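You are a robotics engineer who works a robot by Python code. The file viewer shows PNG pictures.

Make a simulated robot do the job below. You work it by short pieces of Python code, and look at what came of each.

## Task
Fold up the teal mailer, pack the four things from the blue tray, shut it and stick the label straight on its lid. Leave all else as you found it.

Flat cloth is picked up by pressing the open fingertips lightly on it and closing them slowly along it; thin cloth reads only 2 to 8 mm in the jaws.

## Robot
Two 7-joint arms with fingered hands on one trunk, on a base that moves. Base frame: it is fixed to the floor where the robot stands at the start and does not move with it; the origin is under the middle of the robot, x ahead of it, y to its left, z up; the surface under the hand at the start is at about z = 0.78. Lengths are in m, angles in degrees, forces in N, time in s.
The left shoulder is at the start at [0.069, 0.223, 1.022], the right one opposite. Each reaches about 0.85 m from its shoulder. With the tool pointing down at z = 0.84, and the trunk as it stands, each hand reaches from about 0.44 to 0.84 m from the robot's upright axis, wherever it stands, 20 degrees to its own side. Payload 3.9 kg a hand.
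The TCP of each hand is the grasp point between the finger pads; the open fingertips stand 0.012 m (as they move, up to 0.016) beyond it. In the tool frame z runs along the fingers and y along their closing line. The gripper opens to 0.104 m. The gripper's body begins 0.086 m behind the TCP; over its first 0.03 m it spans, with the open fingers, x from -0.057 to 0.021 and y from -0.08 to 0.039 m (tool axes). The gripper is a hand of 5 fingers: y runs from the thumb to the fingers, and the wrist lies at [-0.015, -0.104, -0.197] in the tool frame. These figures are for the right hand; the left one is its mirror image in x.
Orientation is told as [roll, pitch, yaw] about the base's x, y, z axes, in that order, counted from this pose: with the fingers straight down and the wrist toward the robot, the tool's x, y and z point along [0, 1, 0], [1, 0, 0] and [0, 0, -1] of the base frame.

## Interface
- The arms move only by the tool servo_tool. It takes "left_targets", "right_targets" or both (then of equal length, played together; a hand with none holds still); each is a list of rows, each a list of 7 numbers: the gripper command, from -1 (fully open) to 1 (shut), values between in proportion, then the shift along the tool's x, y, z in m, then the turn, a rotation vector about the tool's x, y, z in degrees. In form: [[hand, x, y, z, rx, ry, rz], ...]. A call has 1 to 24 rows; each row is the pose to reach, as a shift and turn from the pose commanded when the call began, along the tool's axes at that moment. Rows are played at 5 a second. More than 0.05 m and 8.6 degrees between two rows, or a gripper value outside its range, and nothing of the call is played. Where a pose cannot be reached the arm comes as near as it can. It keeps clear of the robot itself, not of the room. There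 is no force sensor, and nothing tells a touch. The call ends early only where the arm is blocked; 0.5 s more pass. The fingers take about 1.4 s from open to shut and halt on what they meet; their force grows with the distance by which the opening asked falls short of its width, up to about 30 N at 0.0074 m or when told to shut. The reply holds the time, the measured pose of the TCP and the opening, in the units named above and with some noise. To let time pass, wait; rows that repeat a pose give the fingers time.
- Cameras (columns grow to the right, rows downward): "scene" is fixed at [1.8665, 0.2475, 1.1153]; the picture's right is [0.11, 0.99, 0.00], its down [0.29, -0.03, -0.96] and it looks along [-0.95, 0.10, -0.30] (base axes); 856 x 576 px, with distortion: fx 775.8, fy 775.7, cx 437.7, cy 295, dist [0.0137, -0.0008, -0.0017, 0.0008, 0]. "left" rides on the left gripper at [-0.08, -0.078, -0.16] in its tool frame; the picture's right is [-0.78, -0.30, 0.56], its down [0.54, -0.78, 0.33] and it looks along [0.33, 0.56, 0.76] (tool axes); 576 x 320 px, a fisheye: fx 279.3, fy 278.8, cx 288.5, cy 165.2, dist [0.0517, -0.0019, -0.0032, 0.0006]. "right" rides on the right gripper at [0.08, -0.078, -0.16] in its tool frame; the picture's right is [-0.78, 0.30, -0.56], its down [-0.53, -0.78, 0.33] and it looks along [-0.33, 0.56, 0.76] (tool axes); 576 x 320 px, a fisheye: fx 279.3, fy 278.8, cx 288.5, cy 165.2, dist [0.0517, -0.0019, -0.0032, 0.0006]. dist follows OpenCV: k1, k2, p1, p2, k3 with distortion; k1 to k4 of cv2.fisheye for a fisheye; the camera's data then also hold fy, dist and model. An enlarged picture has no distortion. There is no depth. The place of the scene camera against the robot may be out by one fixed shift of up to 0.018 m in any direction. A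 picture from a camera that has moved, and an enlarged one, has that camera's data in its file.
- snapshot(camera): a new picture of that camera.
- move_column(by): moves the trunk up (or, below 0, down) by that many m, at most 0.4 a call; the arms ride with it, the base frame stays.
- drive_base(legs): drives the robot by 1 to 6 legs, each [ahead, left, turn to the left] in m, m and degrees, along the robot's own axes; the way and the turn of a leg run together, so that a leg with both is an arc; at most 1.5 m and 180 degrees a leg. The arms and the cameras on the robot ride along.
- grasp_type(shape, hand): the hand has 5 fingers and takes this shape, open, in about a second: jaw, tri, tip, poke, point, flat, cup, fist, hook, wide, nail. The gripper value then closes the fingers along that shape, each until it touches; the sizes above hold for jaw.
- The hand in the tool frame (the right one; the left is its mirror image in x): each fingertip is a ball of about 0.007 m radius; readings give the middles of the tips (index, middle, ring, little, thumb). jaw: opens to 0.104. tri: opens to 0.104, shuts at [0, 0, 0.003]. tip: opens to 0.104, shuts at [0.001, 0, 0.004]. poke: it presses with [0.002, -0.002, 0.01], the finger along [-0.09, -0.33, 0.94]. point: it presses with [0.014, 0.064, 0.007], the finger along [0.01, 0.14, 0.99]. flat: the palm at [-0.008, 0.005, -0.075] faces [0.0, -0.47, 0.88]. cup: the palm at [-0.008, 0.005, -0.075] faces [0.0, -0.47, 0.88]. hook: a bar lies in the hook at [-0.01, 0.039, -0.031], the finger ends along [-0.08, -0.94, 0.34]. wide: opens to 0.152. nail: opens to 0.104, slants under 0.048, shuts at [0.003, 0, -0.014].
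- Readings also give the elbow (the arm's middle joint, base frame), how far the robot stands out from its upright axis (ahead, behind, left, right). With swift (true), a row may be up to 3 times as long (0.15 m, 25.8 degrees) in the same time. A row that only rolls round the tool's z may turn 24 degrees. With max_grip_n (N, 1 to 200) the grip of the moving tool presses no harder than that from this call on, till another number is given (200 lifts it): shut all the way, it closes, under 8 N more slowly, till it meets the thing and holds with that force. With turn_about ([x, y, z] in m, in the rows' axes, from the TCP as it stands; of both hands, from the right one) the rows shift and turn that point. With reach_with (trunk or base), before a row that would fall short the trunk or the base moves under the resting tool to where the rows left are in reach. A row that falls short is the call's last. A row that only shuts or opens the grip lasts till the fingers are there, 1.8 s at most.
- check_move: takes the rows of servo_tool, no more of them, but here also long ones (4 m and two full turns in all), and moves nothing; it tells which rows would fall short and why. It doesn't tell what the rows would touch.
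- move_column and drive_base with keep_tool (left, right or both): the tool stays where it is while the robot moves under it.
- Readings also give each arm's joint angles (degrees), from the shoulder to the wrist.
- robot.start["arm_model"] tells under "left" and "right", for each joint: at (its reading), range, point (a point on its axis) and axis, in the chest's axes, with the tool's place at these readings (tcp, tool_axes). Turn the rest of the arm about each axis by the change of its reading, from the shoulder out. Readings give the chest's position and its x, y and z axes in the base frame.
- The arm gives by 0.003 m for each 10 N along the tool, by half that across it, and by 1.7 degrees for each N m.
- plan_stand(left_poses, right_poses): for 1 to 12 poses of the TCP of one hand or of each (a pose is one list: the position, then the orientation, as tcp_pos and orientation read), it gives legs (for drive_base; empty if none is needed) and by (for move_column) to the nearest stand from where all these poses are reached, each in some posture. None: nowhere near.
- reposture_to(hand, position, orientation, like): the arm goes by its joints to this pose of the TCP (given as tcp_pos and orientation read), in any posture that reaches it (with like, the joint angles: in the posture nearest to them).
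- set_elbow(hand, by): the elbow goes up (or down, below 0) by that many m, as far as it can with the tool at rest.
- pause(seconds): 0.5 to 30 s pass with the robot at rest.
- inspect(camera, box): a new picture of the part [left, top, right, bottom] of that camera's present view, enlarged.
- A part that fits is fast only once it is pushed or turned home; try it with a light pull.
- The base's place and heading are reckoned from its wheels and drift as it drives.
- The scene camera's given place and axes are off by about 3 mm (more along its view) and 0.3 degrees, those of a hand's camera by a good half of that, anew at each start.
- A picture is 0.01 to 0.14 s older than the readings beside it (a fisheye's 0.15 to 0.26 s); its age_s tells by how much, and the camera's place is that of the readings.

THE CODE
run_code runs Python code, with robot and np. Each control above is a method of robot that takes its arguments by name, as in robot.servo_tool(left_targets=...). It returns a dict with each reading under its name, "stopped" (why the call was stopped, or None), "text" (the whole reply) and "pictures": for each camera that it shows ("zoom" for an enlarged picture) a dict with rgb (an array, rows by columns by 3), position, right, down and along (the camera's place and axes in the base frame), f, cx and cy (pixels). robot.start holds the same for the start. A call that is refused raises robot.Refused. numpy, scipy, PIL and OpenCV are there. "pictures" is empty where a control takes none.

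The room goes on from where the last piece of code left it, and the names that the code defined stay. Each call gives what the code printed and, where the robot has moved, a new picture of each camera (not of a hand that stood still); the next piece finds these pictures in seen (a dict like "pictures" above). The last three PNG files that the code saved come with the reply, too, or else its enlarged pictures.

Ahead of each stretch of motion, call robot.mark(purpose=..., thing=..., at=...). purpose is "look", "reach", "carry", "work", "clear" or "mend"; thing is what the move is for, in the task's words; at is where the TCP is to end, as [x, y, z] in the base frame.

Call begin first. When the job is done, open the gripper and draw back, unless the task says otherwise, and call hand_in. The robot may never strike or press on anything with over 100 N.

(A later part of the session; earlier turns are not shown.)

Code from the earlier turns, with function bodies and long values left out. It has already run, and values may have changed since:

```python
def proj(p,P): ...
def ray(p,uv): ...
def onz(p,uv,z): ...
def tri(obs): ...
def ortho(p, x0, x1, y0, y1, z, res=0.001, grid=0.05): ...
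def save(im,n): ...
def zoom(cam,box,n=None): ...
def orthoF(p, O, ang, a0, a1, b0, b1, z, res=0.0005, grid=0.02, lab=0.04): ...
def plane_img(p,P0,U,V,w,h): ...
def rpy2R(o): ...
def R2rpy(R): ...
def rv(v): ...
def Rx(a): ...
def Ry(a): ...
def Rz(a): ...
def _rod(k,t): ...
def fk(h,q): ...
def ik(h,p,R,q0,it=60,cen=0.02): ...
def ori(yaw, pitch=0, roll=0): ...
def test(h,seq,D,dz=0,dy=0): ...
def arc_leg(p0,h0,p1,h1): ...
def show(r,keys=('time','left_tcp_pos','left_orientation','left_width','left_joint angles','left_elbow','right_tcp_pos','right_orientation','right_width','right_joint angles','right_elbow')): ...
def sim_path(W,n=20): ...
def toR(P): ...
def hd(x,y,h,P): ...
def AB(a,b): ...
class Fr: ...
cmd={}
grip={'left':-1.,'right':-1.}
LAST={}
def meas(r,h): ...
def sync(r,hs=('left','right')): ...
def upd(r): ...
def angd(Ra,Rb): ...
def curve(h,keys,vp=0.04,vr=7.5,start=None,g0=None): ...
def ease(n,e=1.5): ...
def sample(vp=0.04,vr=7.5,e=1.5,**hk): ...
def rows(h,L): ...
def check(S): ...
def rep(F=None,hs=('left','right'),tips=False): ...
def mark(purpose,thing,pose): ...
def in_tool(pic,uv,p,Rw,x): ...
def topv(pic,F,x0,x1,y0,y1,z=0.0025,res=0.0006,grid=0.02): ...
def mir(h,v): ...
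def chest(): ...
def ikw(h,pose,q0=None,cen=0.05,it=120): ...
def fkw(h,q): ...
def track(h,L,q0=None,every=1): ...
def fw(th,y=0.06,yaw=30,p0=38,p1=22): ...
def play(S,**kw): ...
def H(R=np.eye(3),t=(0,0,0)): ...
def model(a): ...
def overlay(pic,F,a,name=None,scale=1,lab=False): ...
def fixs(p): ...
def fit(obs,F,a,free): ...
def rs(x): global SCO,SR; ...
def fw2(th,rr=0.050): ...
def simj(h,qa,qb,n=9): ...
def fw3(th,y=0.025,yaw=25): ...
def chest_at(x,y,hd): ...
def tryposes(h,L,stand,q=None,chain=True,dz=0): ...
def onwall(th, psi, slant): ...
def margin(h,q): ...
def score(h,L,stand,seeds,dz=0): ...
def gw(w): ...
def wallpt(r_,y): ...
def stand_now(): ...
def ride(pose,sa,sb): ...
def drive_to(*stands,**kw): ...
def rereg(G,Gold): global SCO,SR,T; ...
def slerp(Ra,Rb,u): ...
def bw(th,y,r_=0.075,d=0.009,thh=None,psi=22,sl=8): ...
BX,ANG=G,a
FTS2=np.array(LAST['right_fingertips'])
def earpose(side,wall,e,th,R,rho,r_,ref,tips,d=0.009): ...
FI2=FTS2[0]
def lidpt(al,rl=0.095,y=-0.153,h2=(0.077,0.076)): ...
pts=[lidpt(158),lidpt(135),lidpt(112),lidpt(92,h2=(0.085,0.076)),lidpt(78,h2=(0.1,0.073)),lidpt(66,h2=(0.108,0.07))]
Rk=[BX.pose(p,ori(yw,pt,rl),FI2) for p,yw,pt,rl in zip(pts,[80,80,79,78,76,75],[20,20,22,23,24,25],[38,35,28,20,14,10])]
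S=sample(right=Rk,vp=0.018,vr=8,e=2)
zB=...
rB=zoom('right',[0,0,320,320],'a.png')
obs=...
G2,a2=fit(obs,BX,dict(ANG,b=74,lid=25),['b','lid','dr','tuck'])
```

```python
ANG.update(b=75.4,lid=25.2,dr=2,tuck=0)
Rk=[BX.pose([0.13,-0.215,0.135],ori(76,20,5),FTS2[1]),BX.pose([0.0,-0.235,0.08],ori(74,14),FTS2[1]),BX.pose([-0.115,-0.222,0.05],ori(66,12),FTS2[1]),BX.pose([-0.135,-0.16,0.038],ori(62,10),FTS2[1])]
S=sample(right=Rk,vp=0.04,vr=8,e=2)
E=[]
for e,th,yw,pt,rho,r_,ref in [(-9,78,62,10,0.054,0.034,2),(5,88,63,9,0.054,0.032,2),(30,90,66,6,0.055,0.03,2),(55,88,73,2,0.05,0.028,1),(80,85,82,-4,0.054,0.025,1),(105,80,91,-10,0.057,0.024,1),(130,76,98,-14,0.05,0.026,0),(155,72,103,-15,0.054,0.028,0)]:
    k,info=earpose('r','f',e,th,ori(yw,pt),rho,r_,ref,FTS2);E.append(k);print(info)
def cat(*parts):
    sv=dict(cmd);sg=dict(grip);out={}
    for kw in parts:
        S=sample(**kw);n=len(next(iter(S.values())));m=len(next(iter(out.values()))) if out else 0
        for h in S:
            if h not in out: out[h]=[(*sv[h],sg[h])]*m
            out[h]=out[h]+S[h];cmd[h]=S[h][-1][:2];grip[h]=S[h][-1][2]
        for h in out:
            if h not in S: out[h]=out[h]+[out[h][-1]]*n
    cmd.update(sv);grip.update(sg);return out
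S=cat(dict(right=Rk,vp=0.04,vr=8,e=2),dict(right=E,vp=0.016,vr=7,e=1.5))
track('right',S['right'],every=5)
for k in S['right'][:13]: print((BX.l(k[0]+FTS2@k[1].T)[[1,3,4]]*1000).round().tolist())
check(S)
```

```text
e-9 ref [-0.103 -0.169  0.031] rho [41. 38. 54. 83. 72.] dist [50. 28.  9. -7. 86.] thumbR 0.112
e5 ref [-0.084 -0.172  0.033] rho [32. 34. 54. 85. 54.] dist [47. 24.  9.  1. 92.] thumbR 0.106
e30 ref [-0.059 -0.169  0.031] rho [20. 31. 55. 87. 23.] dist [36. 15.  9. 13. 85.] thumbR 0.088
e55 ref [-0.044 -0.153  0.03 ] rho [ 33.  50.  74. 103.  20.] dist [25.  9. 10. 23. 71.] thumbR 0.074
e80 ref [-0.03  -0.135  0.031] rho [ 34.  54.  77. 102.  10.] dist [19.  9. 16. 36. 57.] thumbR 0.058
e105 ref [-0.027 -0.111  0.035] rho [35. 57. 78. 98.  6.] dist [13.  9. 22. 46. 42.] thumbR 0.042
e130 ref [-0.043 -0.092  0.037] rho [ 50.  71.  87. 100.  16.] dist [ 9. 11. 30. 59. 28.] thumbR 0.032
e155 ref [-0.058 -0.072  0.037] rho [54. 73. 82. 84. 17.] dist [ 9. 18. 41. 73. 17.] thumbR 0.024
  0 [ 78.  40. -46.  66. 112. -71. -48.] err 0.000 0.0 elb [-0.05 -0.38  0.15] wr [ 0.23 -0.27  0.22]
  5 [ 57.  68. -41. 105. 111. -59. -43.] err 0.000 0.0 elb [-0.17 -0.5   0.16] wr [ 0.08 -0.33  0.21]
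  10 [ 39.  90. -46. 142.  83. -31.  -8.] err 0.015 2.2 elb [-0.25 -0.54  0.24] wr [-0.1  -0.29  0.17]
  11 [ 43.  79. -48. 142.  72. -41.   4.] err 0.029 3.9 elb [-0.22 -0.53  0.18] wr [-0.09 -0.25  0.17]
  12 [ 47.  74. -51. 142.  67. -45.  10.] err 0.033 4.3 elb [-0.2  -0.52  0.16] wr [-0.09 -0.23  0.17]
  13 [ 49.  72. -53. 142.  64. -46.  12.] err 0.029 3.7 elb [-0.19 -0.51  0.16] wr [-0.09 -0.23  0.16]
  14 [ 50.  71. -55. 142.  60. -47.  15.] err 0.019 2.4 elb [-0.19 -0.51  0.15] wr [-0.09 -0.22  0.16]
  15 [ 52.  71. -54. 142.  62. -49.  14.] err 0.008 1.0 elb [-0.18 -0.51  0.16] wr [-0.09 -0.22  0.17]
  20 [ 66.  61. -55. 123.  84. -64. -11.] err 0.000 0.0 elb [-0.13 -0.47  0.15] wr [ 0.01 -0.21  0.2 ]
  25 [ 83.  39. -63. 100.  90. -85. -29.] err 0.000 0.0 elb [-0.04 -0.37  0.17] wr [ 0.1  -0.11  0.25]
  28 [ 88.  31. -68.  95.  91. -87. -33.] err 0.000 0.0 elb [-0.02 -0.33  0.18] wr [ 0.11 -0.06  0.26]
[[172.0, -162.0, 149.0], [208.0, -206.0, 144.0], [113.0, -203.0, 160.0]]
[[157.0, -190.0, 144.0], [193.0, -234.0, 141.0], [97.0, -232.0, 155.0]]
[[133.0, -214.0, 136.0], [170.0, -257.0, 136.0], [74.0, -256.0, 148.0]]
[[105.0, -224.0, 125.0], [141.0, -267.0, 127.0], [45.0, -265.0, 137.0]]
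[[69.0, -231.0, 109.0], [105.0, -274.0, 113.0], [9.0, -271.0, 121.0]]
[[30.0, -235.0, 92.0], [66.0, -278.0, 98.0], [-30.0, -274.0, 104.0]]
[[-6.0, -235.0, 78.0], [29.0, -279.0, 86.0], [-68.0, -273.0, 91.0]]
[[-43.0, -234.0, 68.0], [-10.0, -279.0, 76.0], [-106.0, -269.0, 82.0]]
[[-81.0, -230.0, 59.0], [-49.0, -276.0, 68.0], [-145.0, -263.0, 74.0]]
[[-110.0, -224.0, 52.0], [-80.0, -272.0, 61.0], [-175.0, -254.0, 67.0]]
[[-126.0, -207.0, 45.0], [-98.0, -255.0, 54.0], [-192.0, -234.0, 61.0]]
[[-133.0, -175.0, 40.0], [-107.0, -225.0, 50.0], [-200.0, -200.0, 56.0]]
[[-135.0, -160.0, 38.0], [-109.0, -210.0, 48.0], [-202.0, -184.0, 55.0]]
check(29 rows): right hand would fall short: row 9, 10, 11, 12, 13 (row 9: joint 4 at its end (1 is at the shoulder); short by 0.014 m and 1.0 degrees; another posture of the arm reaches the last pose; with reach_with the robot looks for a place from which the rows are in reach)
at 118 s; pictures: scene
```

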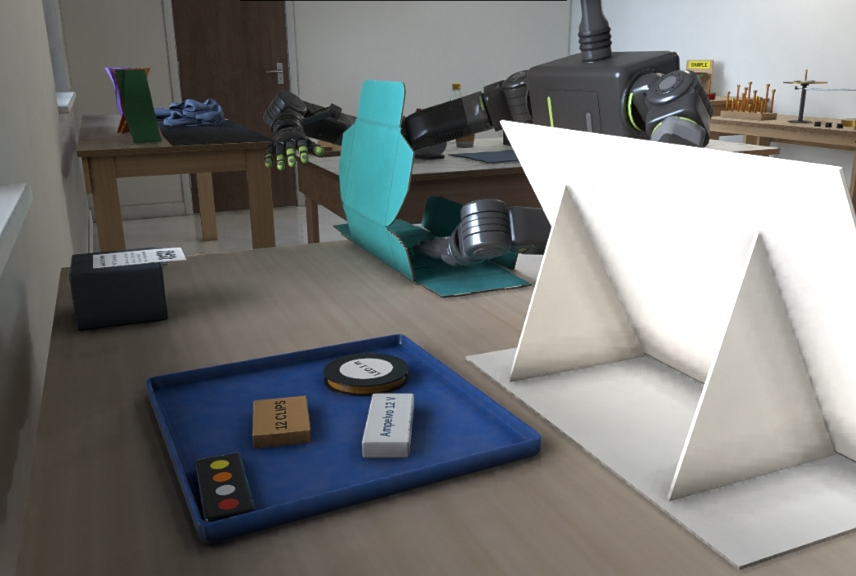

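```python
Rk=[BX.pose([0.13,-0.215,0.135],ori(77,20,5),FTS2[1]),BX.pose([0.0,-0.228,0.08],ori(82,16),FTS2[1]),BX.pose([-0.118,-0.212,0.048],ori(88,16),FTS2[1]),BX.pose([-0.158,-0.175,0.034],ori(88,16),FTS2[1]),BX.pose([-0.156,-0.138,0.032],ori(86,15),FTS2[1])]
E=[]
for e,th,yw,pt,rho,r_,ref in [(-9,78,84,15,0.058,0.035,3),(5,88,82,14,0.060,0.034,3),(30,90,78,10,0.048,0.03,2),(55,88,78,4,0.062,0.028,2),(80,85,83,-3,0.054,0.025,1),(105,80,91,-10,0.057,0.024,1),(130,76,98,-14,0.05,0.026,0),(155,72,103,-15,0.054,0.028,0)]:
    k,info=earpose('r','f',e,th,ori(yw,pt),rho,r_,ref,FTS2);E.append(k);print(info)
S=cat(dict(right=Rk,vp=0.035,vr=8,e=2),dict(right=E,vp=0.016,vr=7,e=1.5))
track('right',S['right'],every=5)
for k in S['right'][7:16]: print((BX.l(k[0]+FTS2@k[1].T)[[1,2,3]]*1000).round().tolist())
if check(S):
    mark('work','teal mailer front ear',E[-1]);play(S);rep(tips=True)
    zB=fixs(zoom('scene',[370,130,540,290]));overlay(zB,BX,dict(ANG,f=70,efr=150),'c.png')
    rB=zoom('right',[130,0,400,240]);overlay(rB,BX,dict(ANG,f=70,efr=150),'a.png',1.3)
```

```text
e-9 ref [-0.104 -0.173  0.032] rho [40. 28. 36. 58. 84.] dist [77. 57. 34.  9. 99.] thumbR 0.130
e5 ref [-0.084 -0.178  0.035] rho [24. 18. 32. 60. 60.] dist [ 70.  47.  26.   9. 105.] thumbR 0.121
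e30 ref [-0.063 -0.163  0.031] rho [20. 26. 48. 80. 33.] dist [43. 20.  9.  7. 91.] thumbR 0.097
e55 ref [-0.034 -0.16   0.031] rho [22. 38. 62. 92. 14.] dist [28. 10.  9. 20. 75.] thumbR 0.076
e80 ref [-0.03  -0.135  0.031] rho [ 34.  54.  77. 103.  11.] dist [20.  9. 16. 35. 59.] thumbR 0.060
e105 ref [-0.027 -0.111  0.035] rho [35. 57. 78. 98.  6.] dist [13.  9. 22. 46. 42.] thumbR 0.042
e130 ref [-0.043 -0.092  0.037] rho [ 50.  71.  87. 100.  16.] dist [ 9. 11. 30. 59. 28.] thumbR 0.032
e155 ref [-0.058 -0.072  0.037] rho [54. 73. 82. 84. 17.] dist [ 9. 18. 41. 73. 17.] thumbR 0.024
  0 [ 78.  39. -46.  65. 112. -71. -48.] err 0.000 0.0 elb [-0.05 -0.38  0.15] wr [ 0.23 -0.27  0.22]
  5 [ 60.  62. -40.  96. 114. -67. -51.] err 0.000 0.0 elb [-0.14 -0.48  0.14] wr [ 0.12 -0.33  0.2 ]
  10 [ 36.  82. -39. 128. 117. -45. -56.] err 0.000 0.0 elb [-0.23 -0.53  0.19] wr [-0.03 -0.31  0.15]
  15 [ 42.  69. -45. 134.  87. -45. -25.] err 0.000 0.0 elb [-0.19 -0.51  0.13] wr [-0.05 -0.24  0.15]
  20 [ 59.  58. -47. 121.  86. -68. -18.] err 0.000 0.0 elb [-0.13 -0.46  0.12] wr [ 0.02 -0.21  0.2 ]
  25 [ 80.  37. -58. 100.  88. -89. -29.] err 0.000 0.0 elb [-0.04 -0.36  0.15] wr [ 0.1  -0.11  0.25]
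  28 [ 85.  30. -64.  95.  89. -90. -33.] err 0.000 0.0 elb [-0.02 -0.32  0.17] wr [ 0.11 -0.06  0.26]
[[-32.0, -226.0, 71.0], [-10.0, -238.0, 72.0], [10.0, -264.0, 77.0]]
[[-69.0, -222.0, 61.0], [-47.0, -233.0, 62.0], [-26.0, -258.0, 67.0]]
[[-104.0, -215.0, 52.0], [-82.0, -225.0, 53.0], [-60.0, -250.0, 58.0]]
[[-136.0, -203.0, 42.0], [-113.0, -213.0, 43.0], [-91.0, -237.0, 48.0]]
[[-158.0, -177.0, 34.0], [-135.0, -187.0, 35.0], [-113.0, -211.0, 41.0]]
[[-157.0, -151.0, 33.0], [-135.0, -162.0, 34.0], [-113.0, -186.0, 39.0]]
[[-156.0, -138.0, 32.0], [-134.0, -149.0, 33.0], [-112.0, -174.0, 39.0]]
[[-149.0, -136.0, 26.0], [-127.0, -147.0, 27.0], [-107.0, -173.0, 33.0]]
[[-131.0, -138.0, 26.0], [-110.0, -150.0, 28.0], [-90.0, -176.0, 34.0]]
check(29 rows): every row is in reach
left t 126.0 tcp [-20.5  99.  -51.9] dev mm [ 1.8 -5.1 16.2] deg 5.0 w 0.0959 q [ 61  34 -38  66 108 -91 -85] elb [-0.21  0.43  0.07]
   tips [[-39.0, 20.3, 7.0], [-16.7, 7.4, 5.6], [5.7, 15.1, 7.6], [29.3, 38.4, 10.7], [-64.7, 66.0, 10.9]]
right t 126.0 tcp [ -24.8 -163.    40.6] dev mm [-0.4  2.2  1.2] deg 0.2 w 0.0001 q [ 83  30 -61  96  87 -92 -32] elb [-0.02 -0.32  0.16]
   tips [[-59.6, -67.4, 39.5], [-38.3, -59.4, 29.5], [-14.4, -61.0, 34.5], [10.0, -70.7, 55.8], [-78.3, -107.2, 71.2]]
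at 126 s; pictures: scene, right, left, c.png, a.png
```

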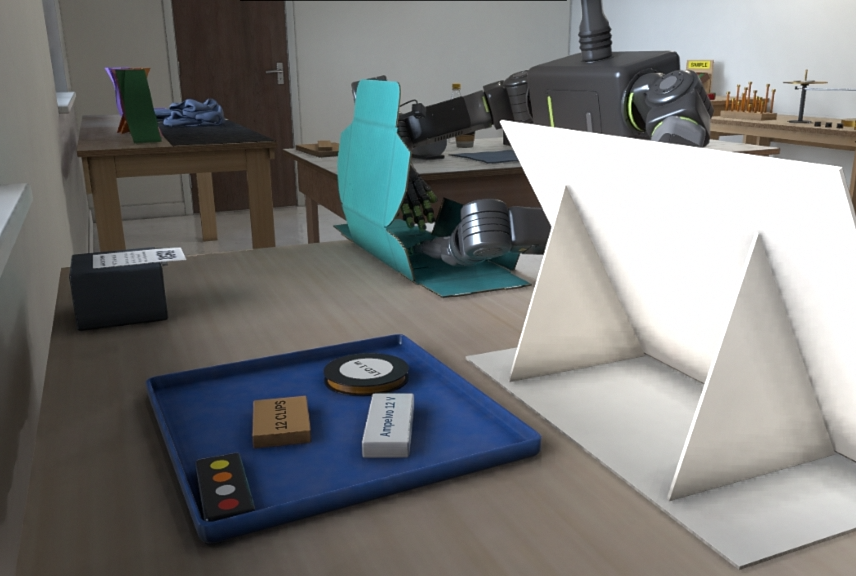

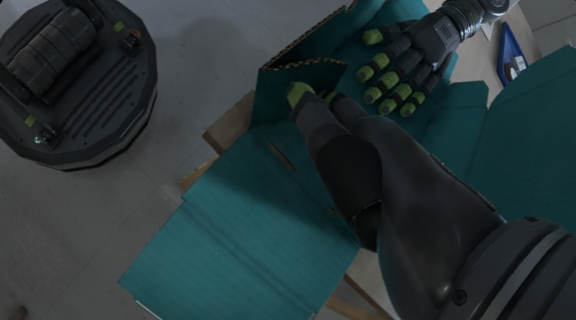

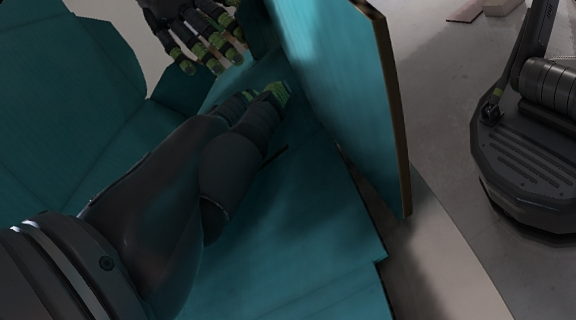

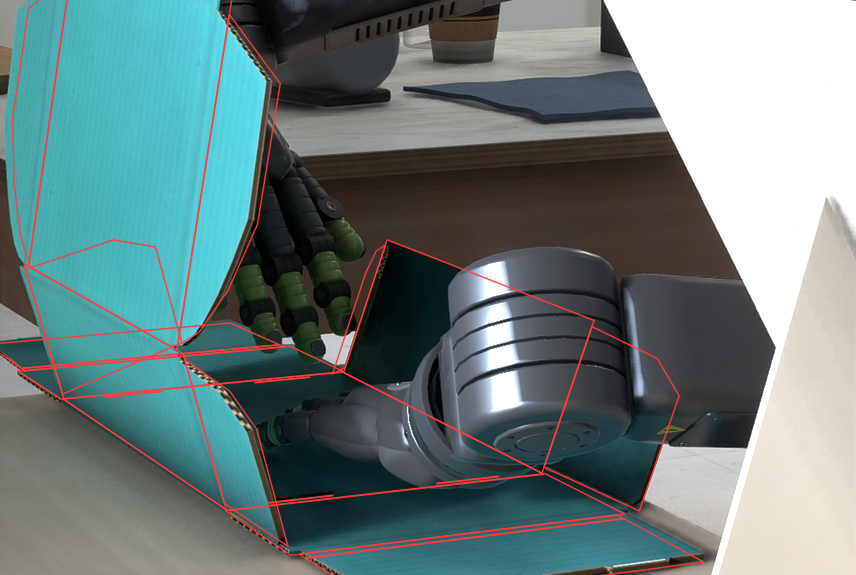

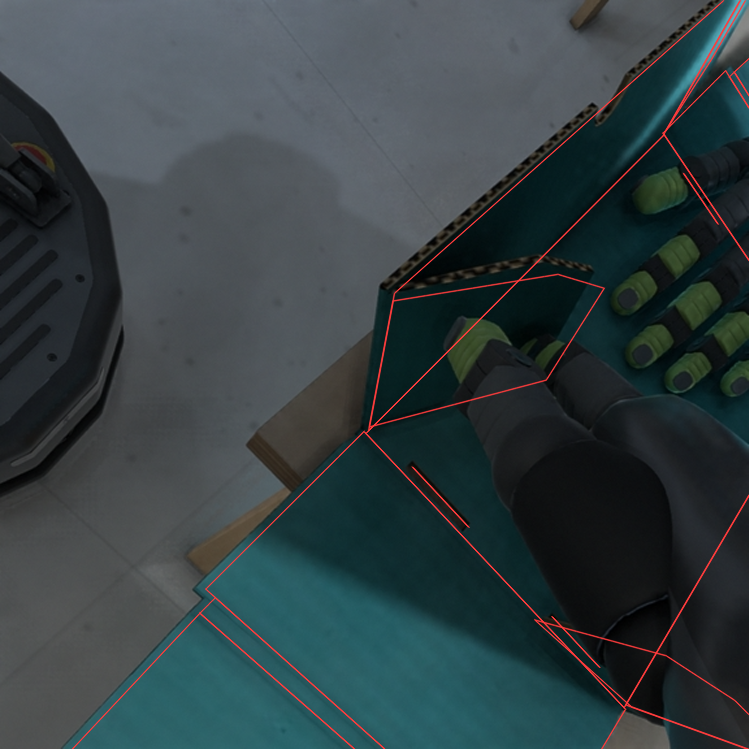

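```python
def jaw(h,w):  # middle-finger tip and thumb tip in the tool frame
    return mir(h,[-0.011,w/2+0.007,0.004]),mir(h,[0,-w/2-0.007,0.0025])
def side_keys(h,B,yaw0=90):
    sy=-1 if h=='right' else 1;K={}
    def P(v,z,pt,w,yaw=90): return (*B.pose([0.004,sy*v,z],ori(-sy*yaw,pt),jaw(h,w)[0]),gw(w))
    K['out']=P(0.305,-0.028,66,0.09,yaw0);K['under']=P(0.252,-0.030,66,0.09,yaw0)
    K['up']=[]
    for th in (5,20,35,50,65,80,93):
        t=np.radians(th);rr=0.131;d=0.009
        K['up'].append(P(0.1185+rr*np.cos(t)+d*np.sin(t),0.00125+rr*np.sin(t)-d*np.cos(t),np.interp(th,[0,93],[66,30]),0.09,np.interp(th,[0,60],[yaw0,90])))
    K['over']=[];K['down']=[]
    for be in (25,45,65,85,100,115,130,145,160,172):
        b=np.radians(be);rho=np.interp(be,[25,90,172],[0.053,0.053,0.046]);d=0.009
        c=np.array([0.1185,0.078])+0.0065*np.array([-np.sin(b/2),np.cos(b/2)])
        v,z=c+rho*np.array([-np.sin(b),np.cos(b)])+d*np.array([np.cos(b),np.sin(b)])
        pt=np.interp(be,[25,85,115,172],[28,22,14,0])
        w=np.clip((0.1275-v)/np.cos(np.radians(pt))-0.014,0.0,0.09) if be>=85 else np.interp(be,[25,85],[0.085,0.062])
        (K['over'] if be<=85 else K['down']).append(P(v,z,pt,w))
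    return K
K=side_keys('right',BX,82)
q=LAST['right_joint angles']
Rk=[]
for e,th,yw,pt,rho,r_,ref in [(128,72,98,-14,0.05,0.026,0),(100,75,91,-8,0.057,0.026,1),(68,76,86,2,0.058,0.03,1)]:
    k,info=earpose('r','f',e,th,ori(yw,pt),rho,r_,ref,FTS2);Rk.append(k)
Rk+=[BX.pose([-0.02,-0.23,0.06],ori(84,28),FTS2[1]),(K['out'][0]+BX.R@[0,-0.012,0.045],BX.R@ori(82,56))]
S=sample(right=Rk,vp=0.035,vr=8,e=2)
q=track('right',S['right'],every=4)
print('tips at end',(BX.l(S['right'][-1][0]+FTS2@S['right'][-1][1].T)*1000).round().tolist())
track('right',[K['out'],K['under']]+K['up']+K['over']+K['down'],q,every=2)
check(S)
```

```text
0 [ 83.  32. -61.  96.  88. -91. -32.] err 0.000 0.0 elb [-0.02 -0.33  0.16] wr [ 0.11 -0.08  0.26]
  4 [ 60.  61. -48. 113. 100. -64. -37.] err 0.000 0.0 elb [-0.14 -0.48  0.14] wr [ 0.06 -0.25  0.19]
  8 [ 30.  64. -27.  95. 141. -58. -87.] err 0.000 0.0 elb [-0.21 -0.5   0.1 ] wr [ 0.07 -0.39  0.07]
  11 [ 24.  50. -15.  80. 146. -72. -97.] err 0.000 0.0 elb [-0.22 -0.46  0.04] wr [ 0.08 -0.41 -0.01]
tips at end [[-18.0, -305.0, 64.0], [5.0, -299.0, 70.0], [26.0, -310.0, 65.0], [46.0, -335.0, 54.0], [-50.0, -341.0, 44.0]]
  0 [  25.   39.  -13.   66.  147.  -83. -105.] err 0.000 0.0 elb [-0.21 -0.41 -0.01] wr [ 0.08 -0.4  -0.09]
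  2 [ 24.  36. -11.  79. 140. -73. -97.] err 0.000 0.0 elb [-0.21 -0.4  -0.02] wr [ 0.08 -0.35 -0.05]
  4 [ 31.  44. -13.  91. 131. -68. -78.] err 0.000 0.0 elb [-0.19 -0.43  0.02] wr [ 0.1  -0.34  0.07]
  6 [ 47.  46. -23.  98. 120. -66. -59.] err 0.000 0.0 elb [-0.13 -0.42  0.06] wr [ 0.11 -0.28  0.17]
  8 [ 62.  42. -35. 101. 107. -66. -41.] err 0.000 0.0 elb [-0.08 -0.4   0.09] wr [ 0.11 -0.21  0.23]
  10 [ 68.  36. -40. 100. 100. -66. -35.] err 0.000 0.0 elb [-0.06 -0.37  0.1 ] wr [ 0.11 -0.16  0.24]
  12 [ 70.  32. -45.  98.  94. -66. -32.] err 0.000 0.0 elb [-0.05 -0.34  0.1 ] wr [ 0.11 -0.12  0.23]
  14 [ 73.  31. -50.  96.  90. -69. -29.] err 0.000 0.0 elb [-0.04 -0.33  0.11] wr [ 0.11 -0.1   0.23]
  16 [ 76.  30. -54.  95.  87. -73. -26.] err 0.000 0.0 elb [-0.03 -0.33  0.12] wr [ 0.11 -0.08  0.23]
  18 [ 79.  29. -58.  94.  85. -77. -24.] err 0.000 0.0 elb [-0.02 -0.32  0.14] wr [ 0.11 -0.07  0.24]
check(12 rows): every row is in reach
at 126 s; pictures: scene
```

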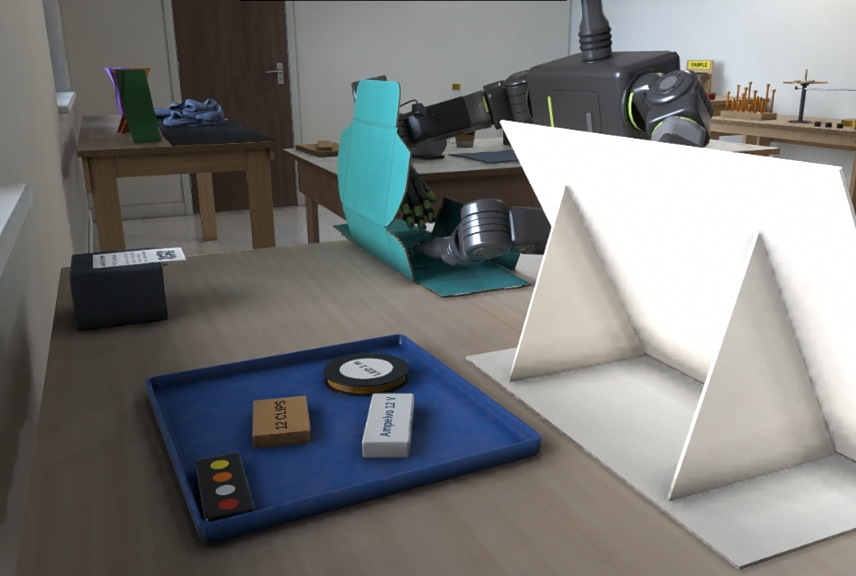

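```python
mark('reach','teal mailer right side wall',K['under'][0]);play(S)
r=upd(robot.grasp_type(shape='jaw',hand='right'));grip['right']=-1.;rep(tips=True)
lB=zoom('left',[110,0,350,170]);overlay(lB,BX,dict(ANG,f=76,efr=82),'a.png',1.3)
zB=fixs(zoom('scene',[320,150,540,300]));overlay(zB,BX,dict(ANG,f=76,efr=82),'c.png')
rB=zoom('right',[150,0,400,160]);overlay(rB,BX,dict(ANG,f=76,efr=82),'b.png',1.3)
```

```text
left t 129.7 tcp [-21.3  98.9 -51. ] dev mm [ 1.  -5.3 17.1] deg 4.8 w 0.0 q [ 61  34 -38  66 108 -91 -84] elb [-0.2   0.43  0.07]
   tips [[-39.4, 19.3, 6.7], [-17.2, 7.1, 6.2], [6.0, 13.7, 11.2], [28.8, 38.1, 11.4], [-65.3, 65.5, 11.7]]
right t 129.7 tcp [ -10.9 -340.9  -27. ] dev mm [-0.5 -0.9  1.9] deg 0.3 w 0.0981 q [ 23  50 -13  80 146 -73 -96] elb [-0.22 -0.45  0.03]
   tips [[-12.1, -305.8, 21.8], [5.2, -304.6, 22.1], [21.2, -310.8, 27.3], [34.5, -331.3, 34.5], [-26.0, -365.4, -73.2]]
at 130 s; pictures: scene, right, left, a.png, c.png, b.png
```

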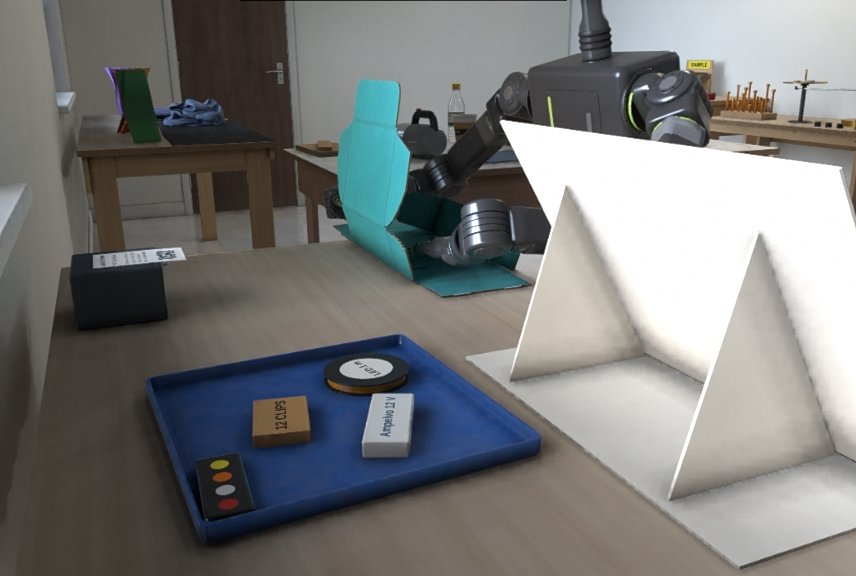

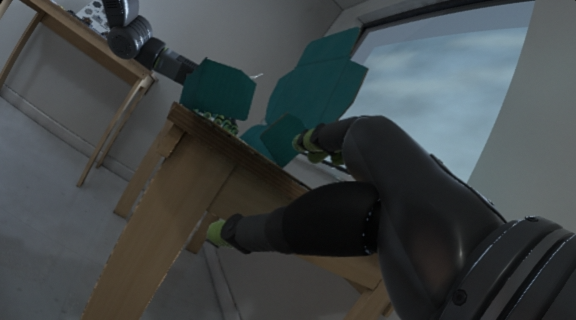

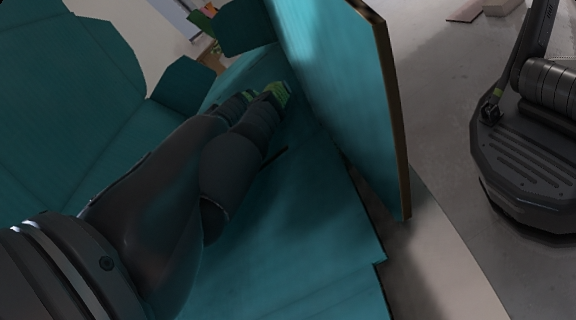

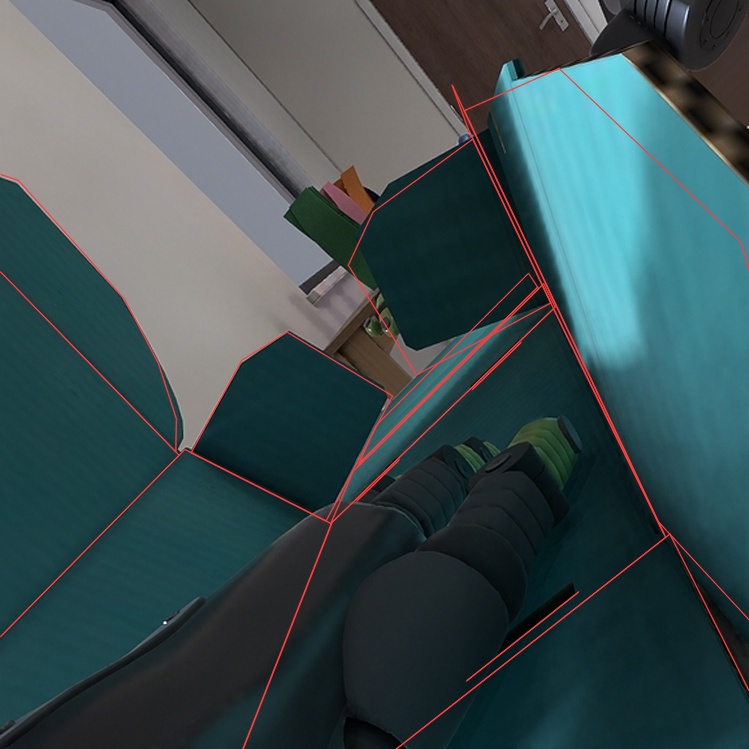

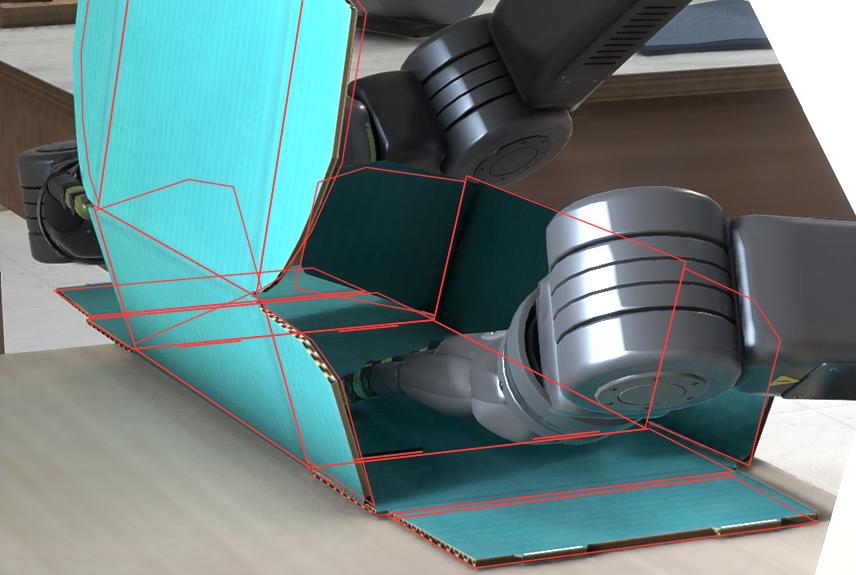

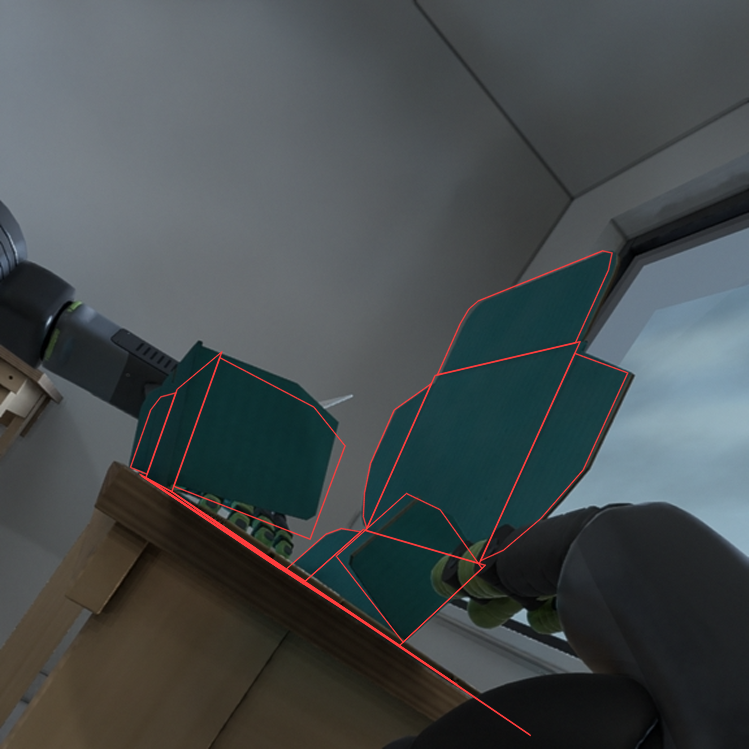

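```python
ANG.update(f=70,efr=81,b=74)
S=cat(dict(right=[K['out'],K['under']],vp=0.03,vr=8,e=1.5),dict(right=K['up'],vp=0.02,vr=7,e=2))
if check(S):
    mark('work','teal mailer right side wall',K['up'][-1][0]);play(S);rep(tips=True)
    A_=dict(ANG,sr=88,rr=3,ir=3,efr=88,ebr=88)
    lB=zoom('left',[110,0,350,170]);overlay(lB,BX,A_,'a.png',1.3)
    zB=fixs(zoom('scene',[320,110,540,300]));overlay(zB,BX,A_,'c.png')
    rB=zoom('right',[100,0,400,320]);overlay(rB,BX,A_,'b.png',1.3)
```

```text
check(19 rows): every row is in reach
left t 134.1 tcp [-21.1  98.9 -50.9] dev mm [ 1.2 -5.2 17.2] deg 5.1 w 0.0957 q [ 61  34 -38  66 108 -91 -84] elb [-0.2   0.43  0.07]
   tips [[-39.3, 19.7, 7.2], [-17.1, 7.4, 6.7], [6.1, 14.0, 11.7], [28.9, 38.4, 11.8], [-65.1, 66.0, 12.0]]
right t 134.1 tcp [  -8.3 -167.1  111.5] dev mm [-1.3  0.6  1.5] deg 0.4 w 0.0904 q [ 64  44 -38 101 110 -64 -42] elb [-0.08 -0.4   0.1 ]
   tips [[-14.5, -120.1, 134.3], [3.0, -119.5, 134.3], [19.8, -120.5, 137.8], [33.8, -130.9, 152.6], [-8.6, -210.9, 82.1]]
at 134 s; pictures: scene, right, left, a.png, c.png, b.png
```

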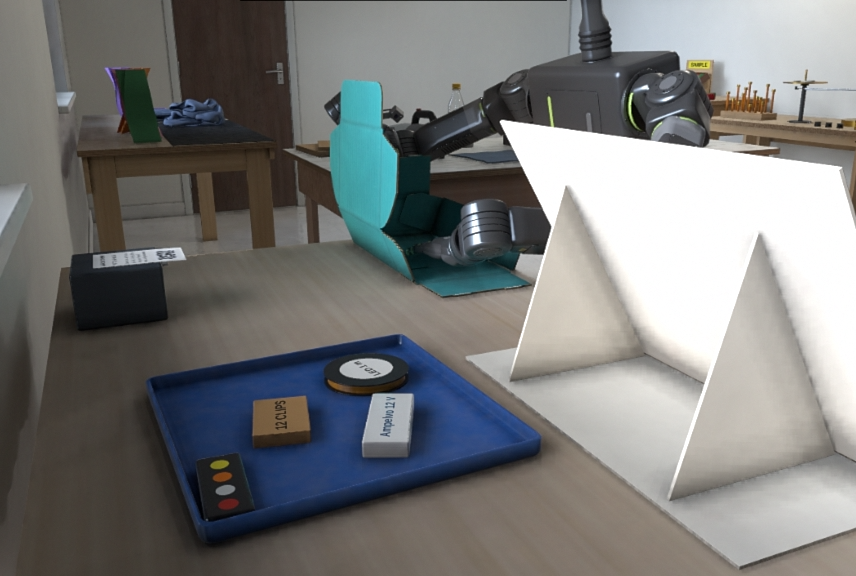

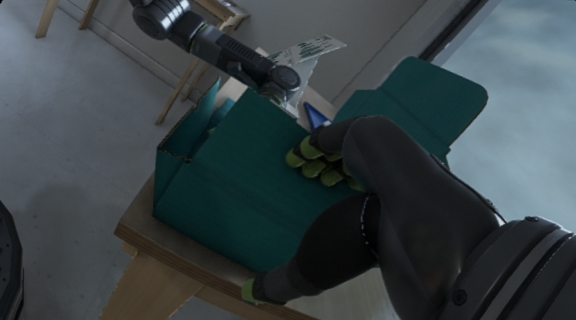

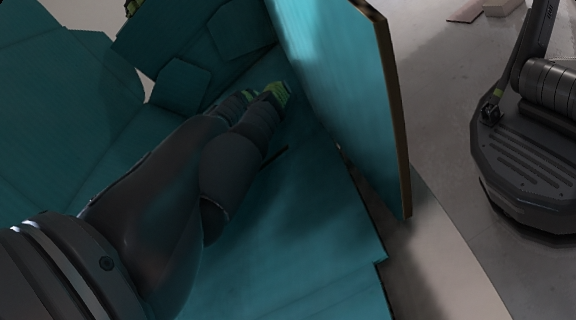

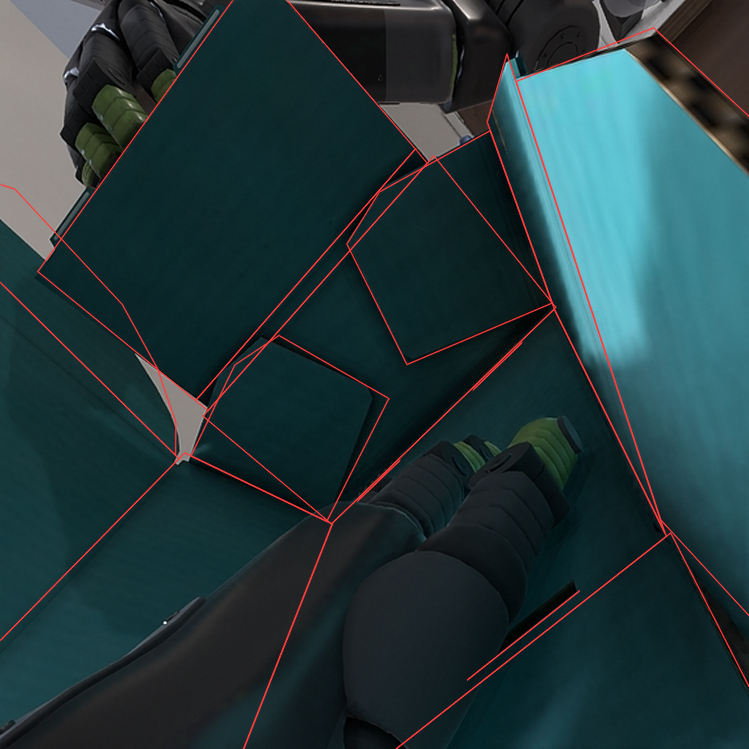

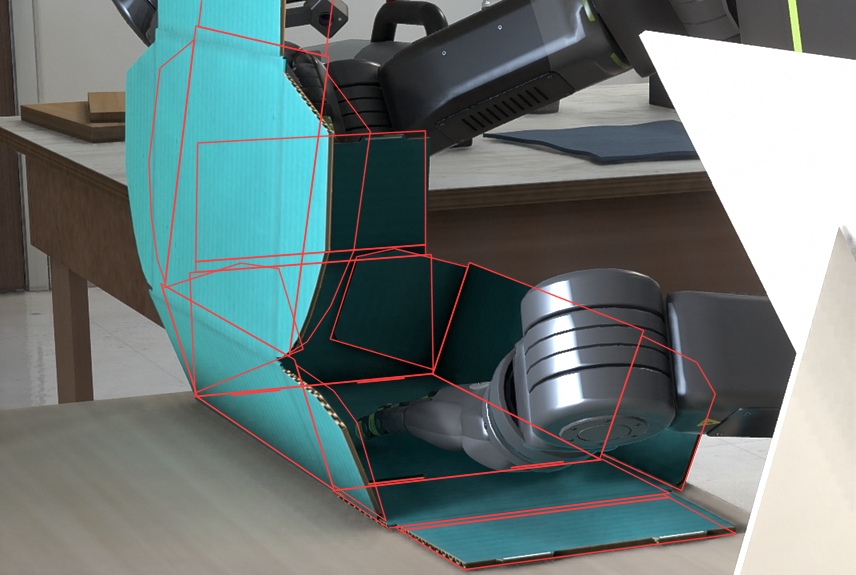

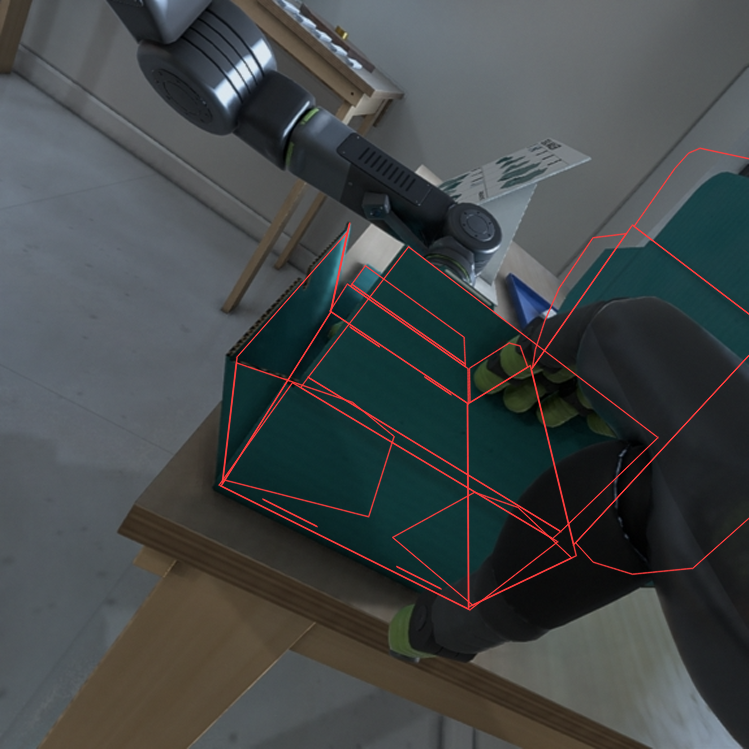

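```python
def overpose(h,B,be,rho,pt,w,sh=0.0,dz=0.0):
    sy=-1 if h=='right' else 1
    b=np.radians(be);d=0.009
    c=np.array([0.1185-sh,0.078+dz])+0.0065*np.array([-np.sin(b/2),np.cos(b/2)])
    v,z=c+rho*np.array([-np.sin(b),np.cos(b)])+d*np.array([np.cos(b),np.sin(b)])
    return (*B.pose([0.004,sy*v,z],ori(-sy*90,pt),jaw(h,w)[0]),gw(w))
Rk=[overpose('right',BX,be,rho,pt,w) for be,rho,pt,w in [(22,0.056,28,0.088),(42,0.056,26,0.084),(62,0.055,24,0.078)]]
S=sample(right=Rk,vp=0.013,e=1.5)
mark('work','teal mailer right inner wall',Rk[-1][0]);play(S);rep(hs=['right'],tips=True)
A_=dict(ANG,b=68,lid=21,sr=92,rr=30,ir=30,efr=92,ebr=92)
lB=zoom('left',[110,0,330,140]);overlay(lB,BX,A_,'a.png',1.3)
zB=fixs(zoom('scene',[360,130,500,260]));overlay(zB,BX,A_,'c.png')
rB=zoom('right',[120,60,340,280]);overlay(rB,BX,A_,'b.png',1.3)
```

```text
right t 135.8 tcp [  -7.5 -115.5  104. ] dev mm [-0.5 -1.1  1.7] deg 0.5 w 0.0812 q [ 70  36 -45  99 100 -64 -34] elb [-0.05 -0.36  0.11]
   tips [[-12.5, -69.9, 121.1], [2.9, -71.3, 120.2], [20.9, -74.3, 123.2], [36.1, -79.8, 136.0], [-7.4, -157.3, 81.5]]
at 136 s; pictures: scene, right, a.png, c.png, b.png
```

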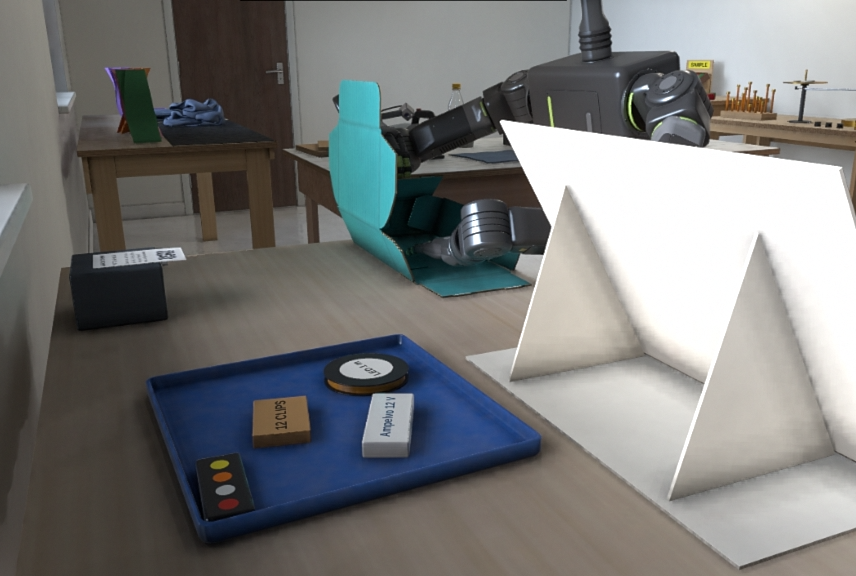

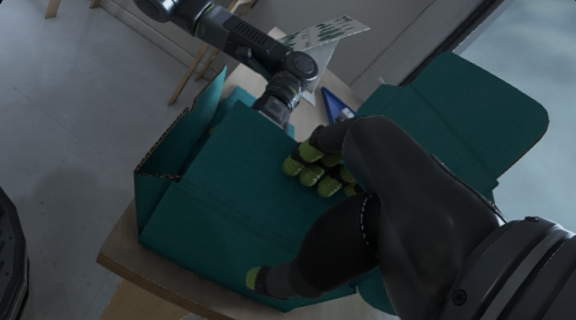

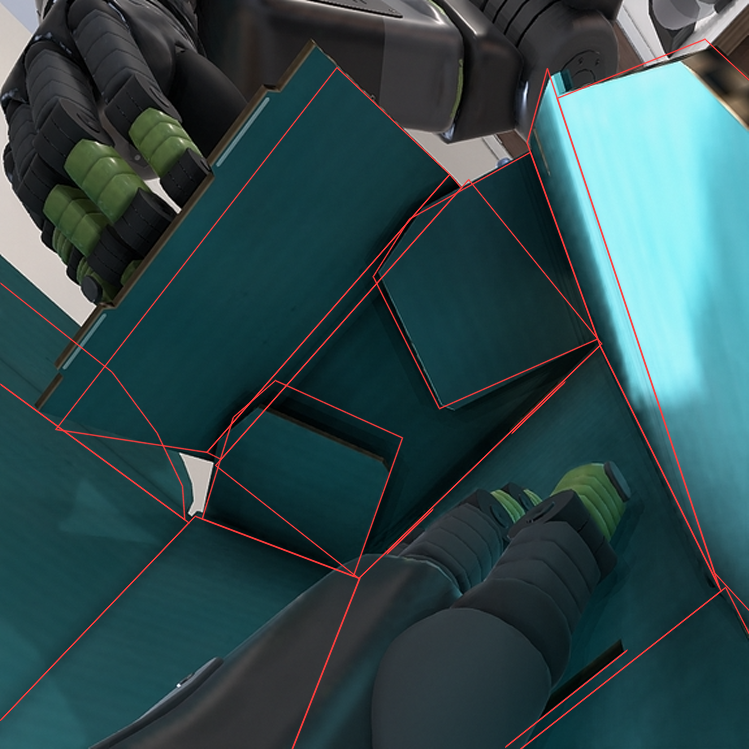

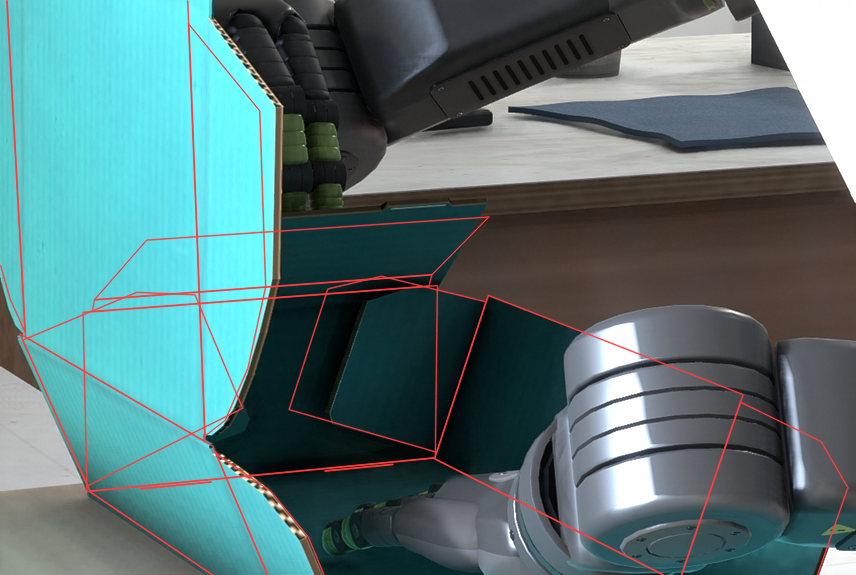

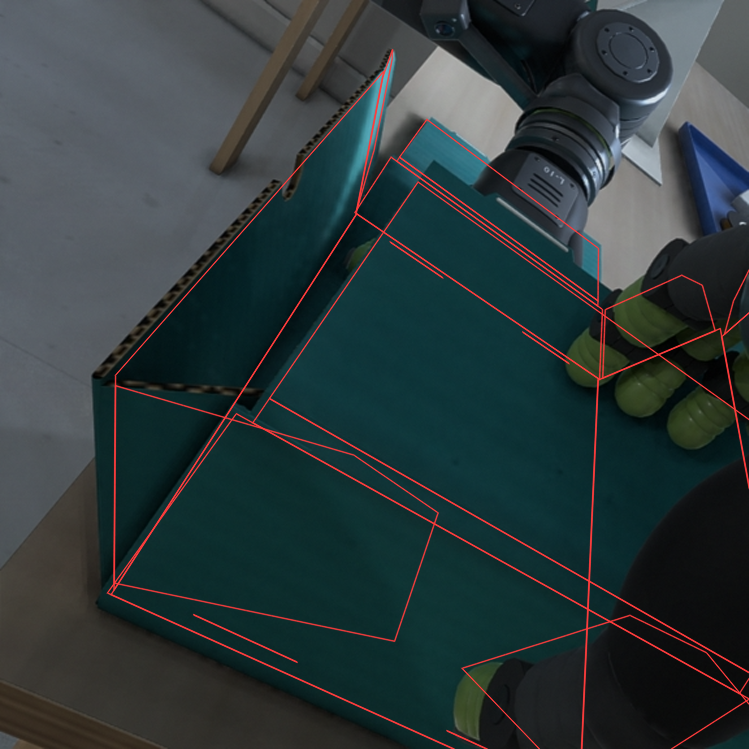

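```python
Rk=[overpose('right',BX,be,rho,pt,w,sh) for be,rho,pt,w,sh in [(80,0.054,22,0.072,-0.002),(102,0.054,20,0.066,-0.003)]]
S=sample(right=Rk,vp=0.01,e=1.5)
play(S);rep(hs=['right'],tips=True)
A_=dict(ANG,b=72,f=72,lid=21,sr=90,rr=48,ir=48,efr=98,ebr=98)
lB=zoom('left',[110,0,330,140]);overlay(lB,BX,A_,'a.png',1.3)
zB=fixs(zoom('scene',[360,130,500,260]));overlay(zB,BX,A_,'c.png')
rB=zoom('right',[100,60,340,300]);overlay(rB,BX,A_,'b.png',1.3)
```

```text
right t 137.4 tcp [  -7.8 -104.5   84.3] dev mm [-0.8 -3.8 14.6] deg 2.4 w 0.0635 q [ 71  35 -48  98  98 -63 -34] elb [-0.05 -0.35  0.11]
   tips [[-14.6, -67.2, 94.9], [2.7, -65.8, 96.6], [20.2, -67.4, 100.1], [34.4, -69.6, 113.3], [-7.4, -141.8, 65.5]]
at 137 s; pictures: scene, right, a.png, c.png, b.png
```

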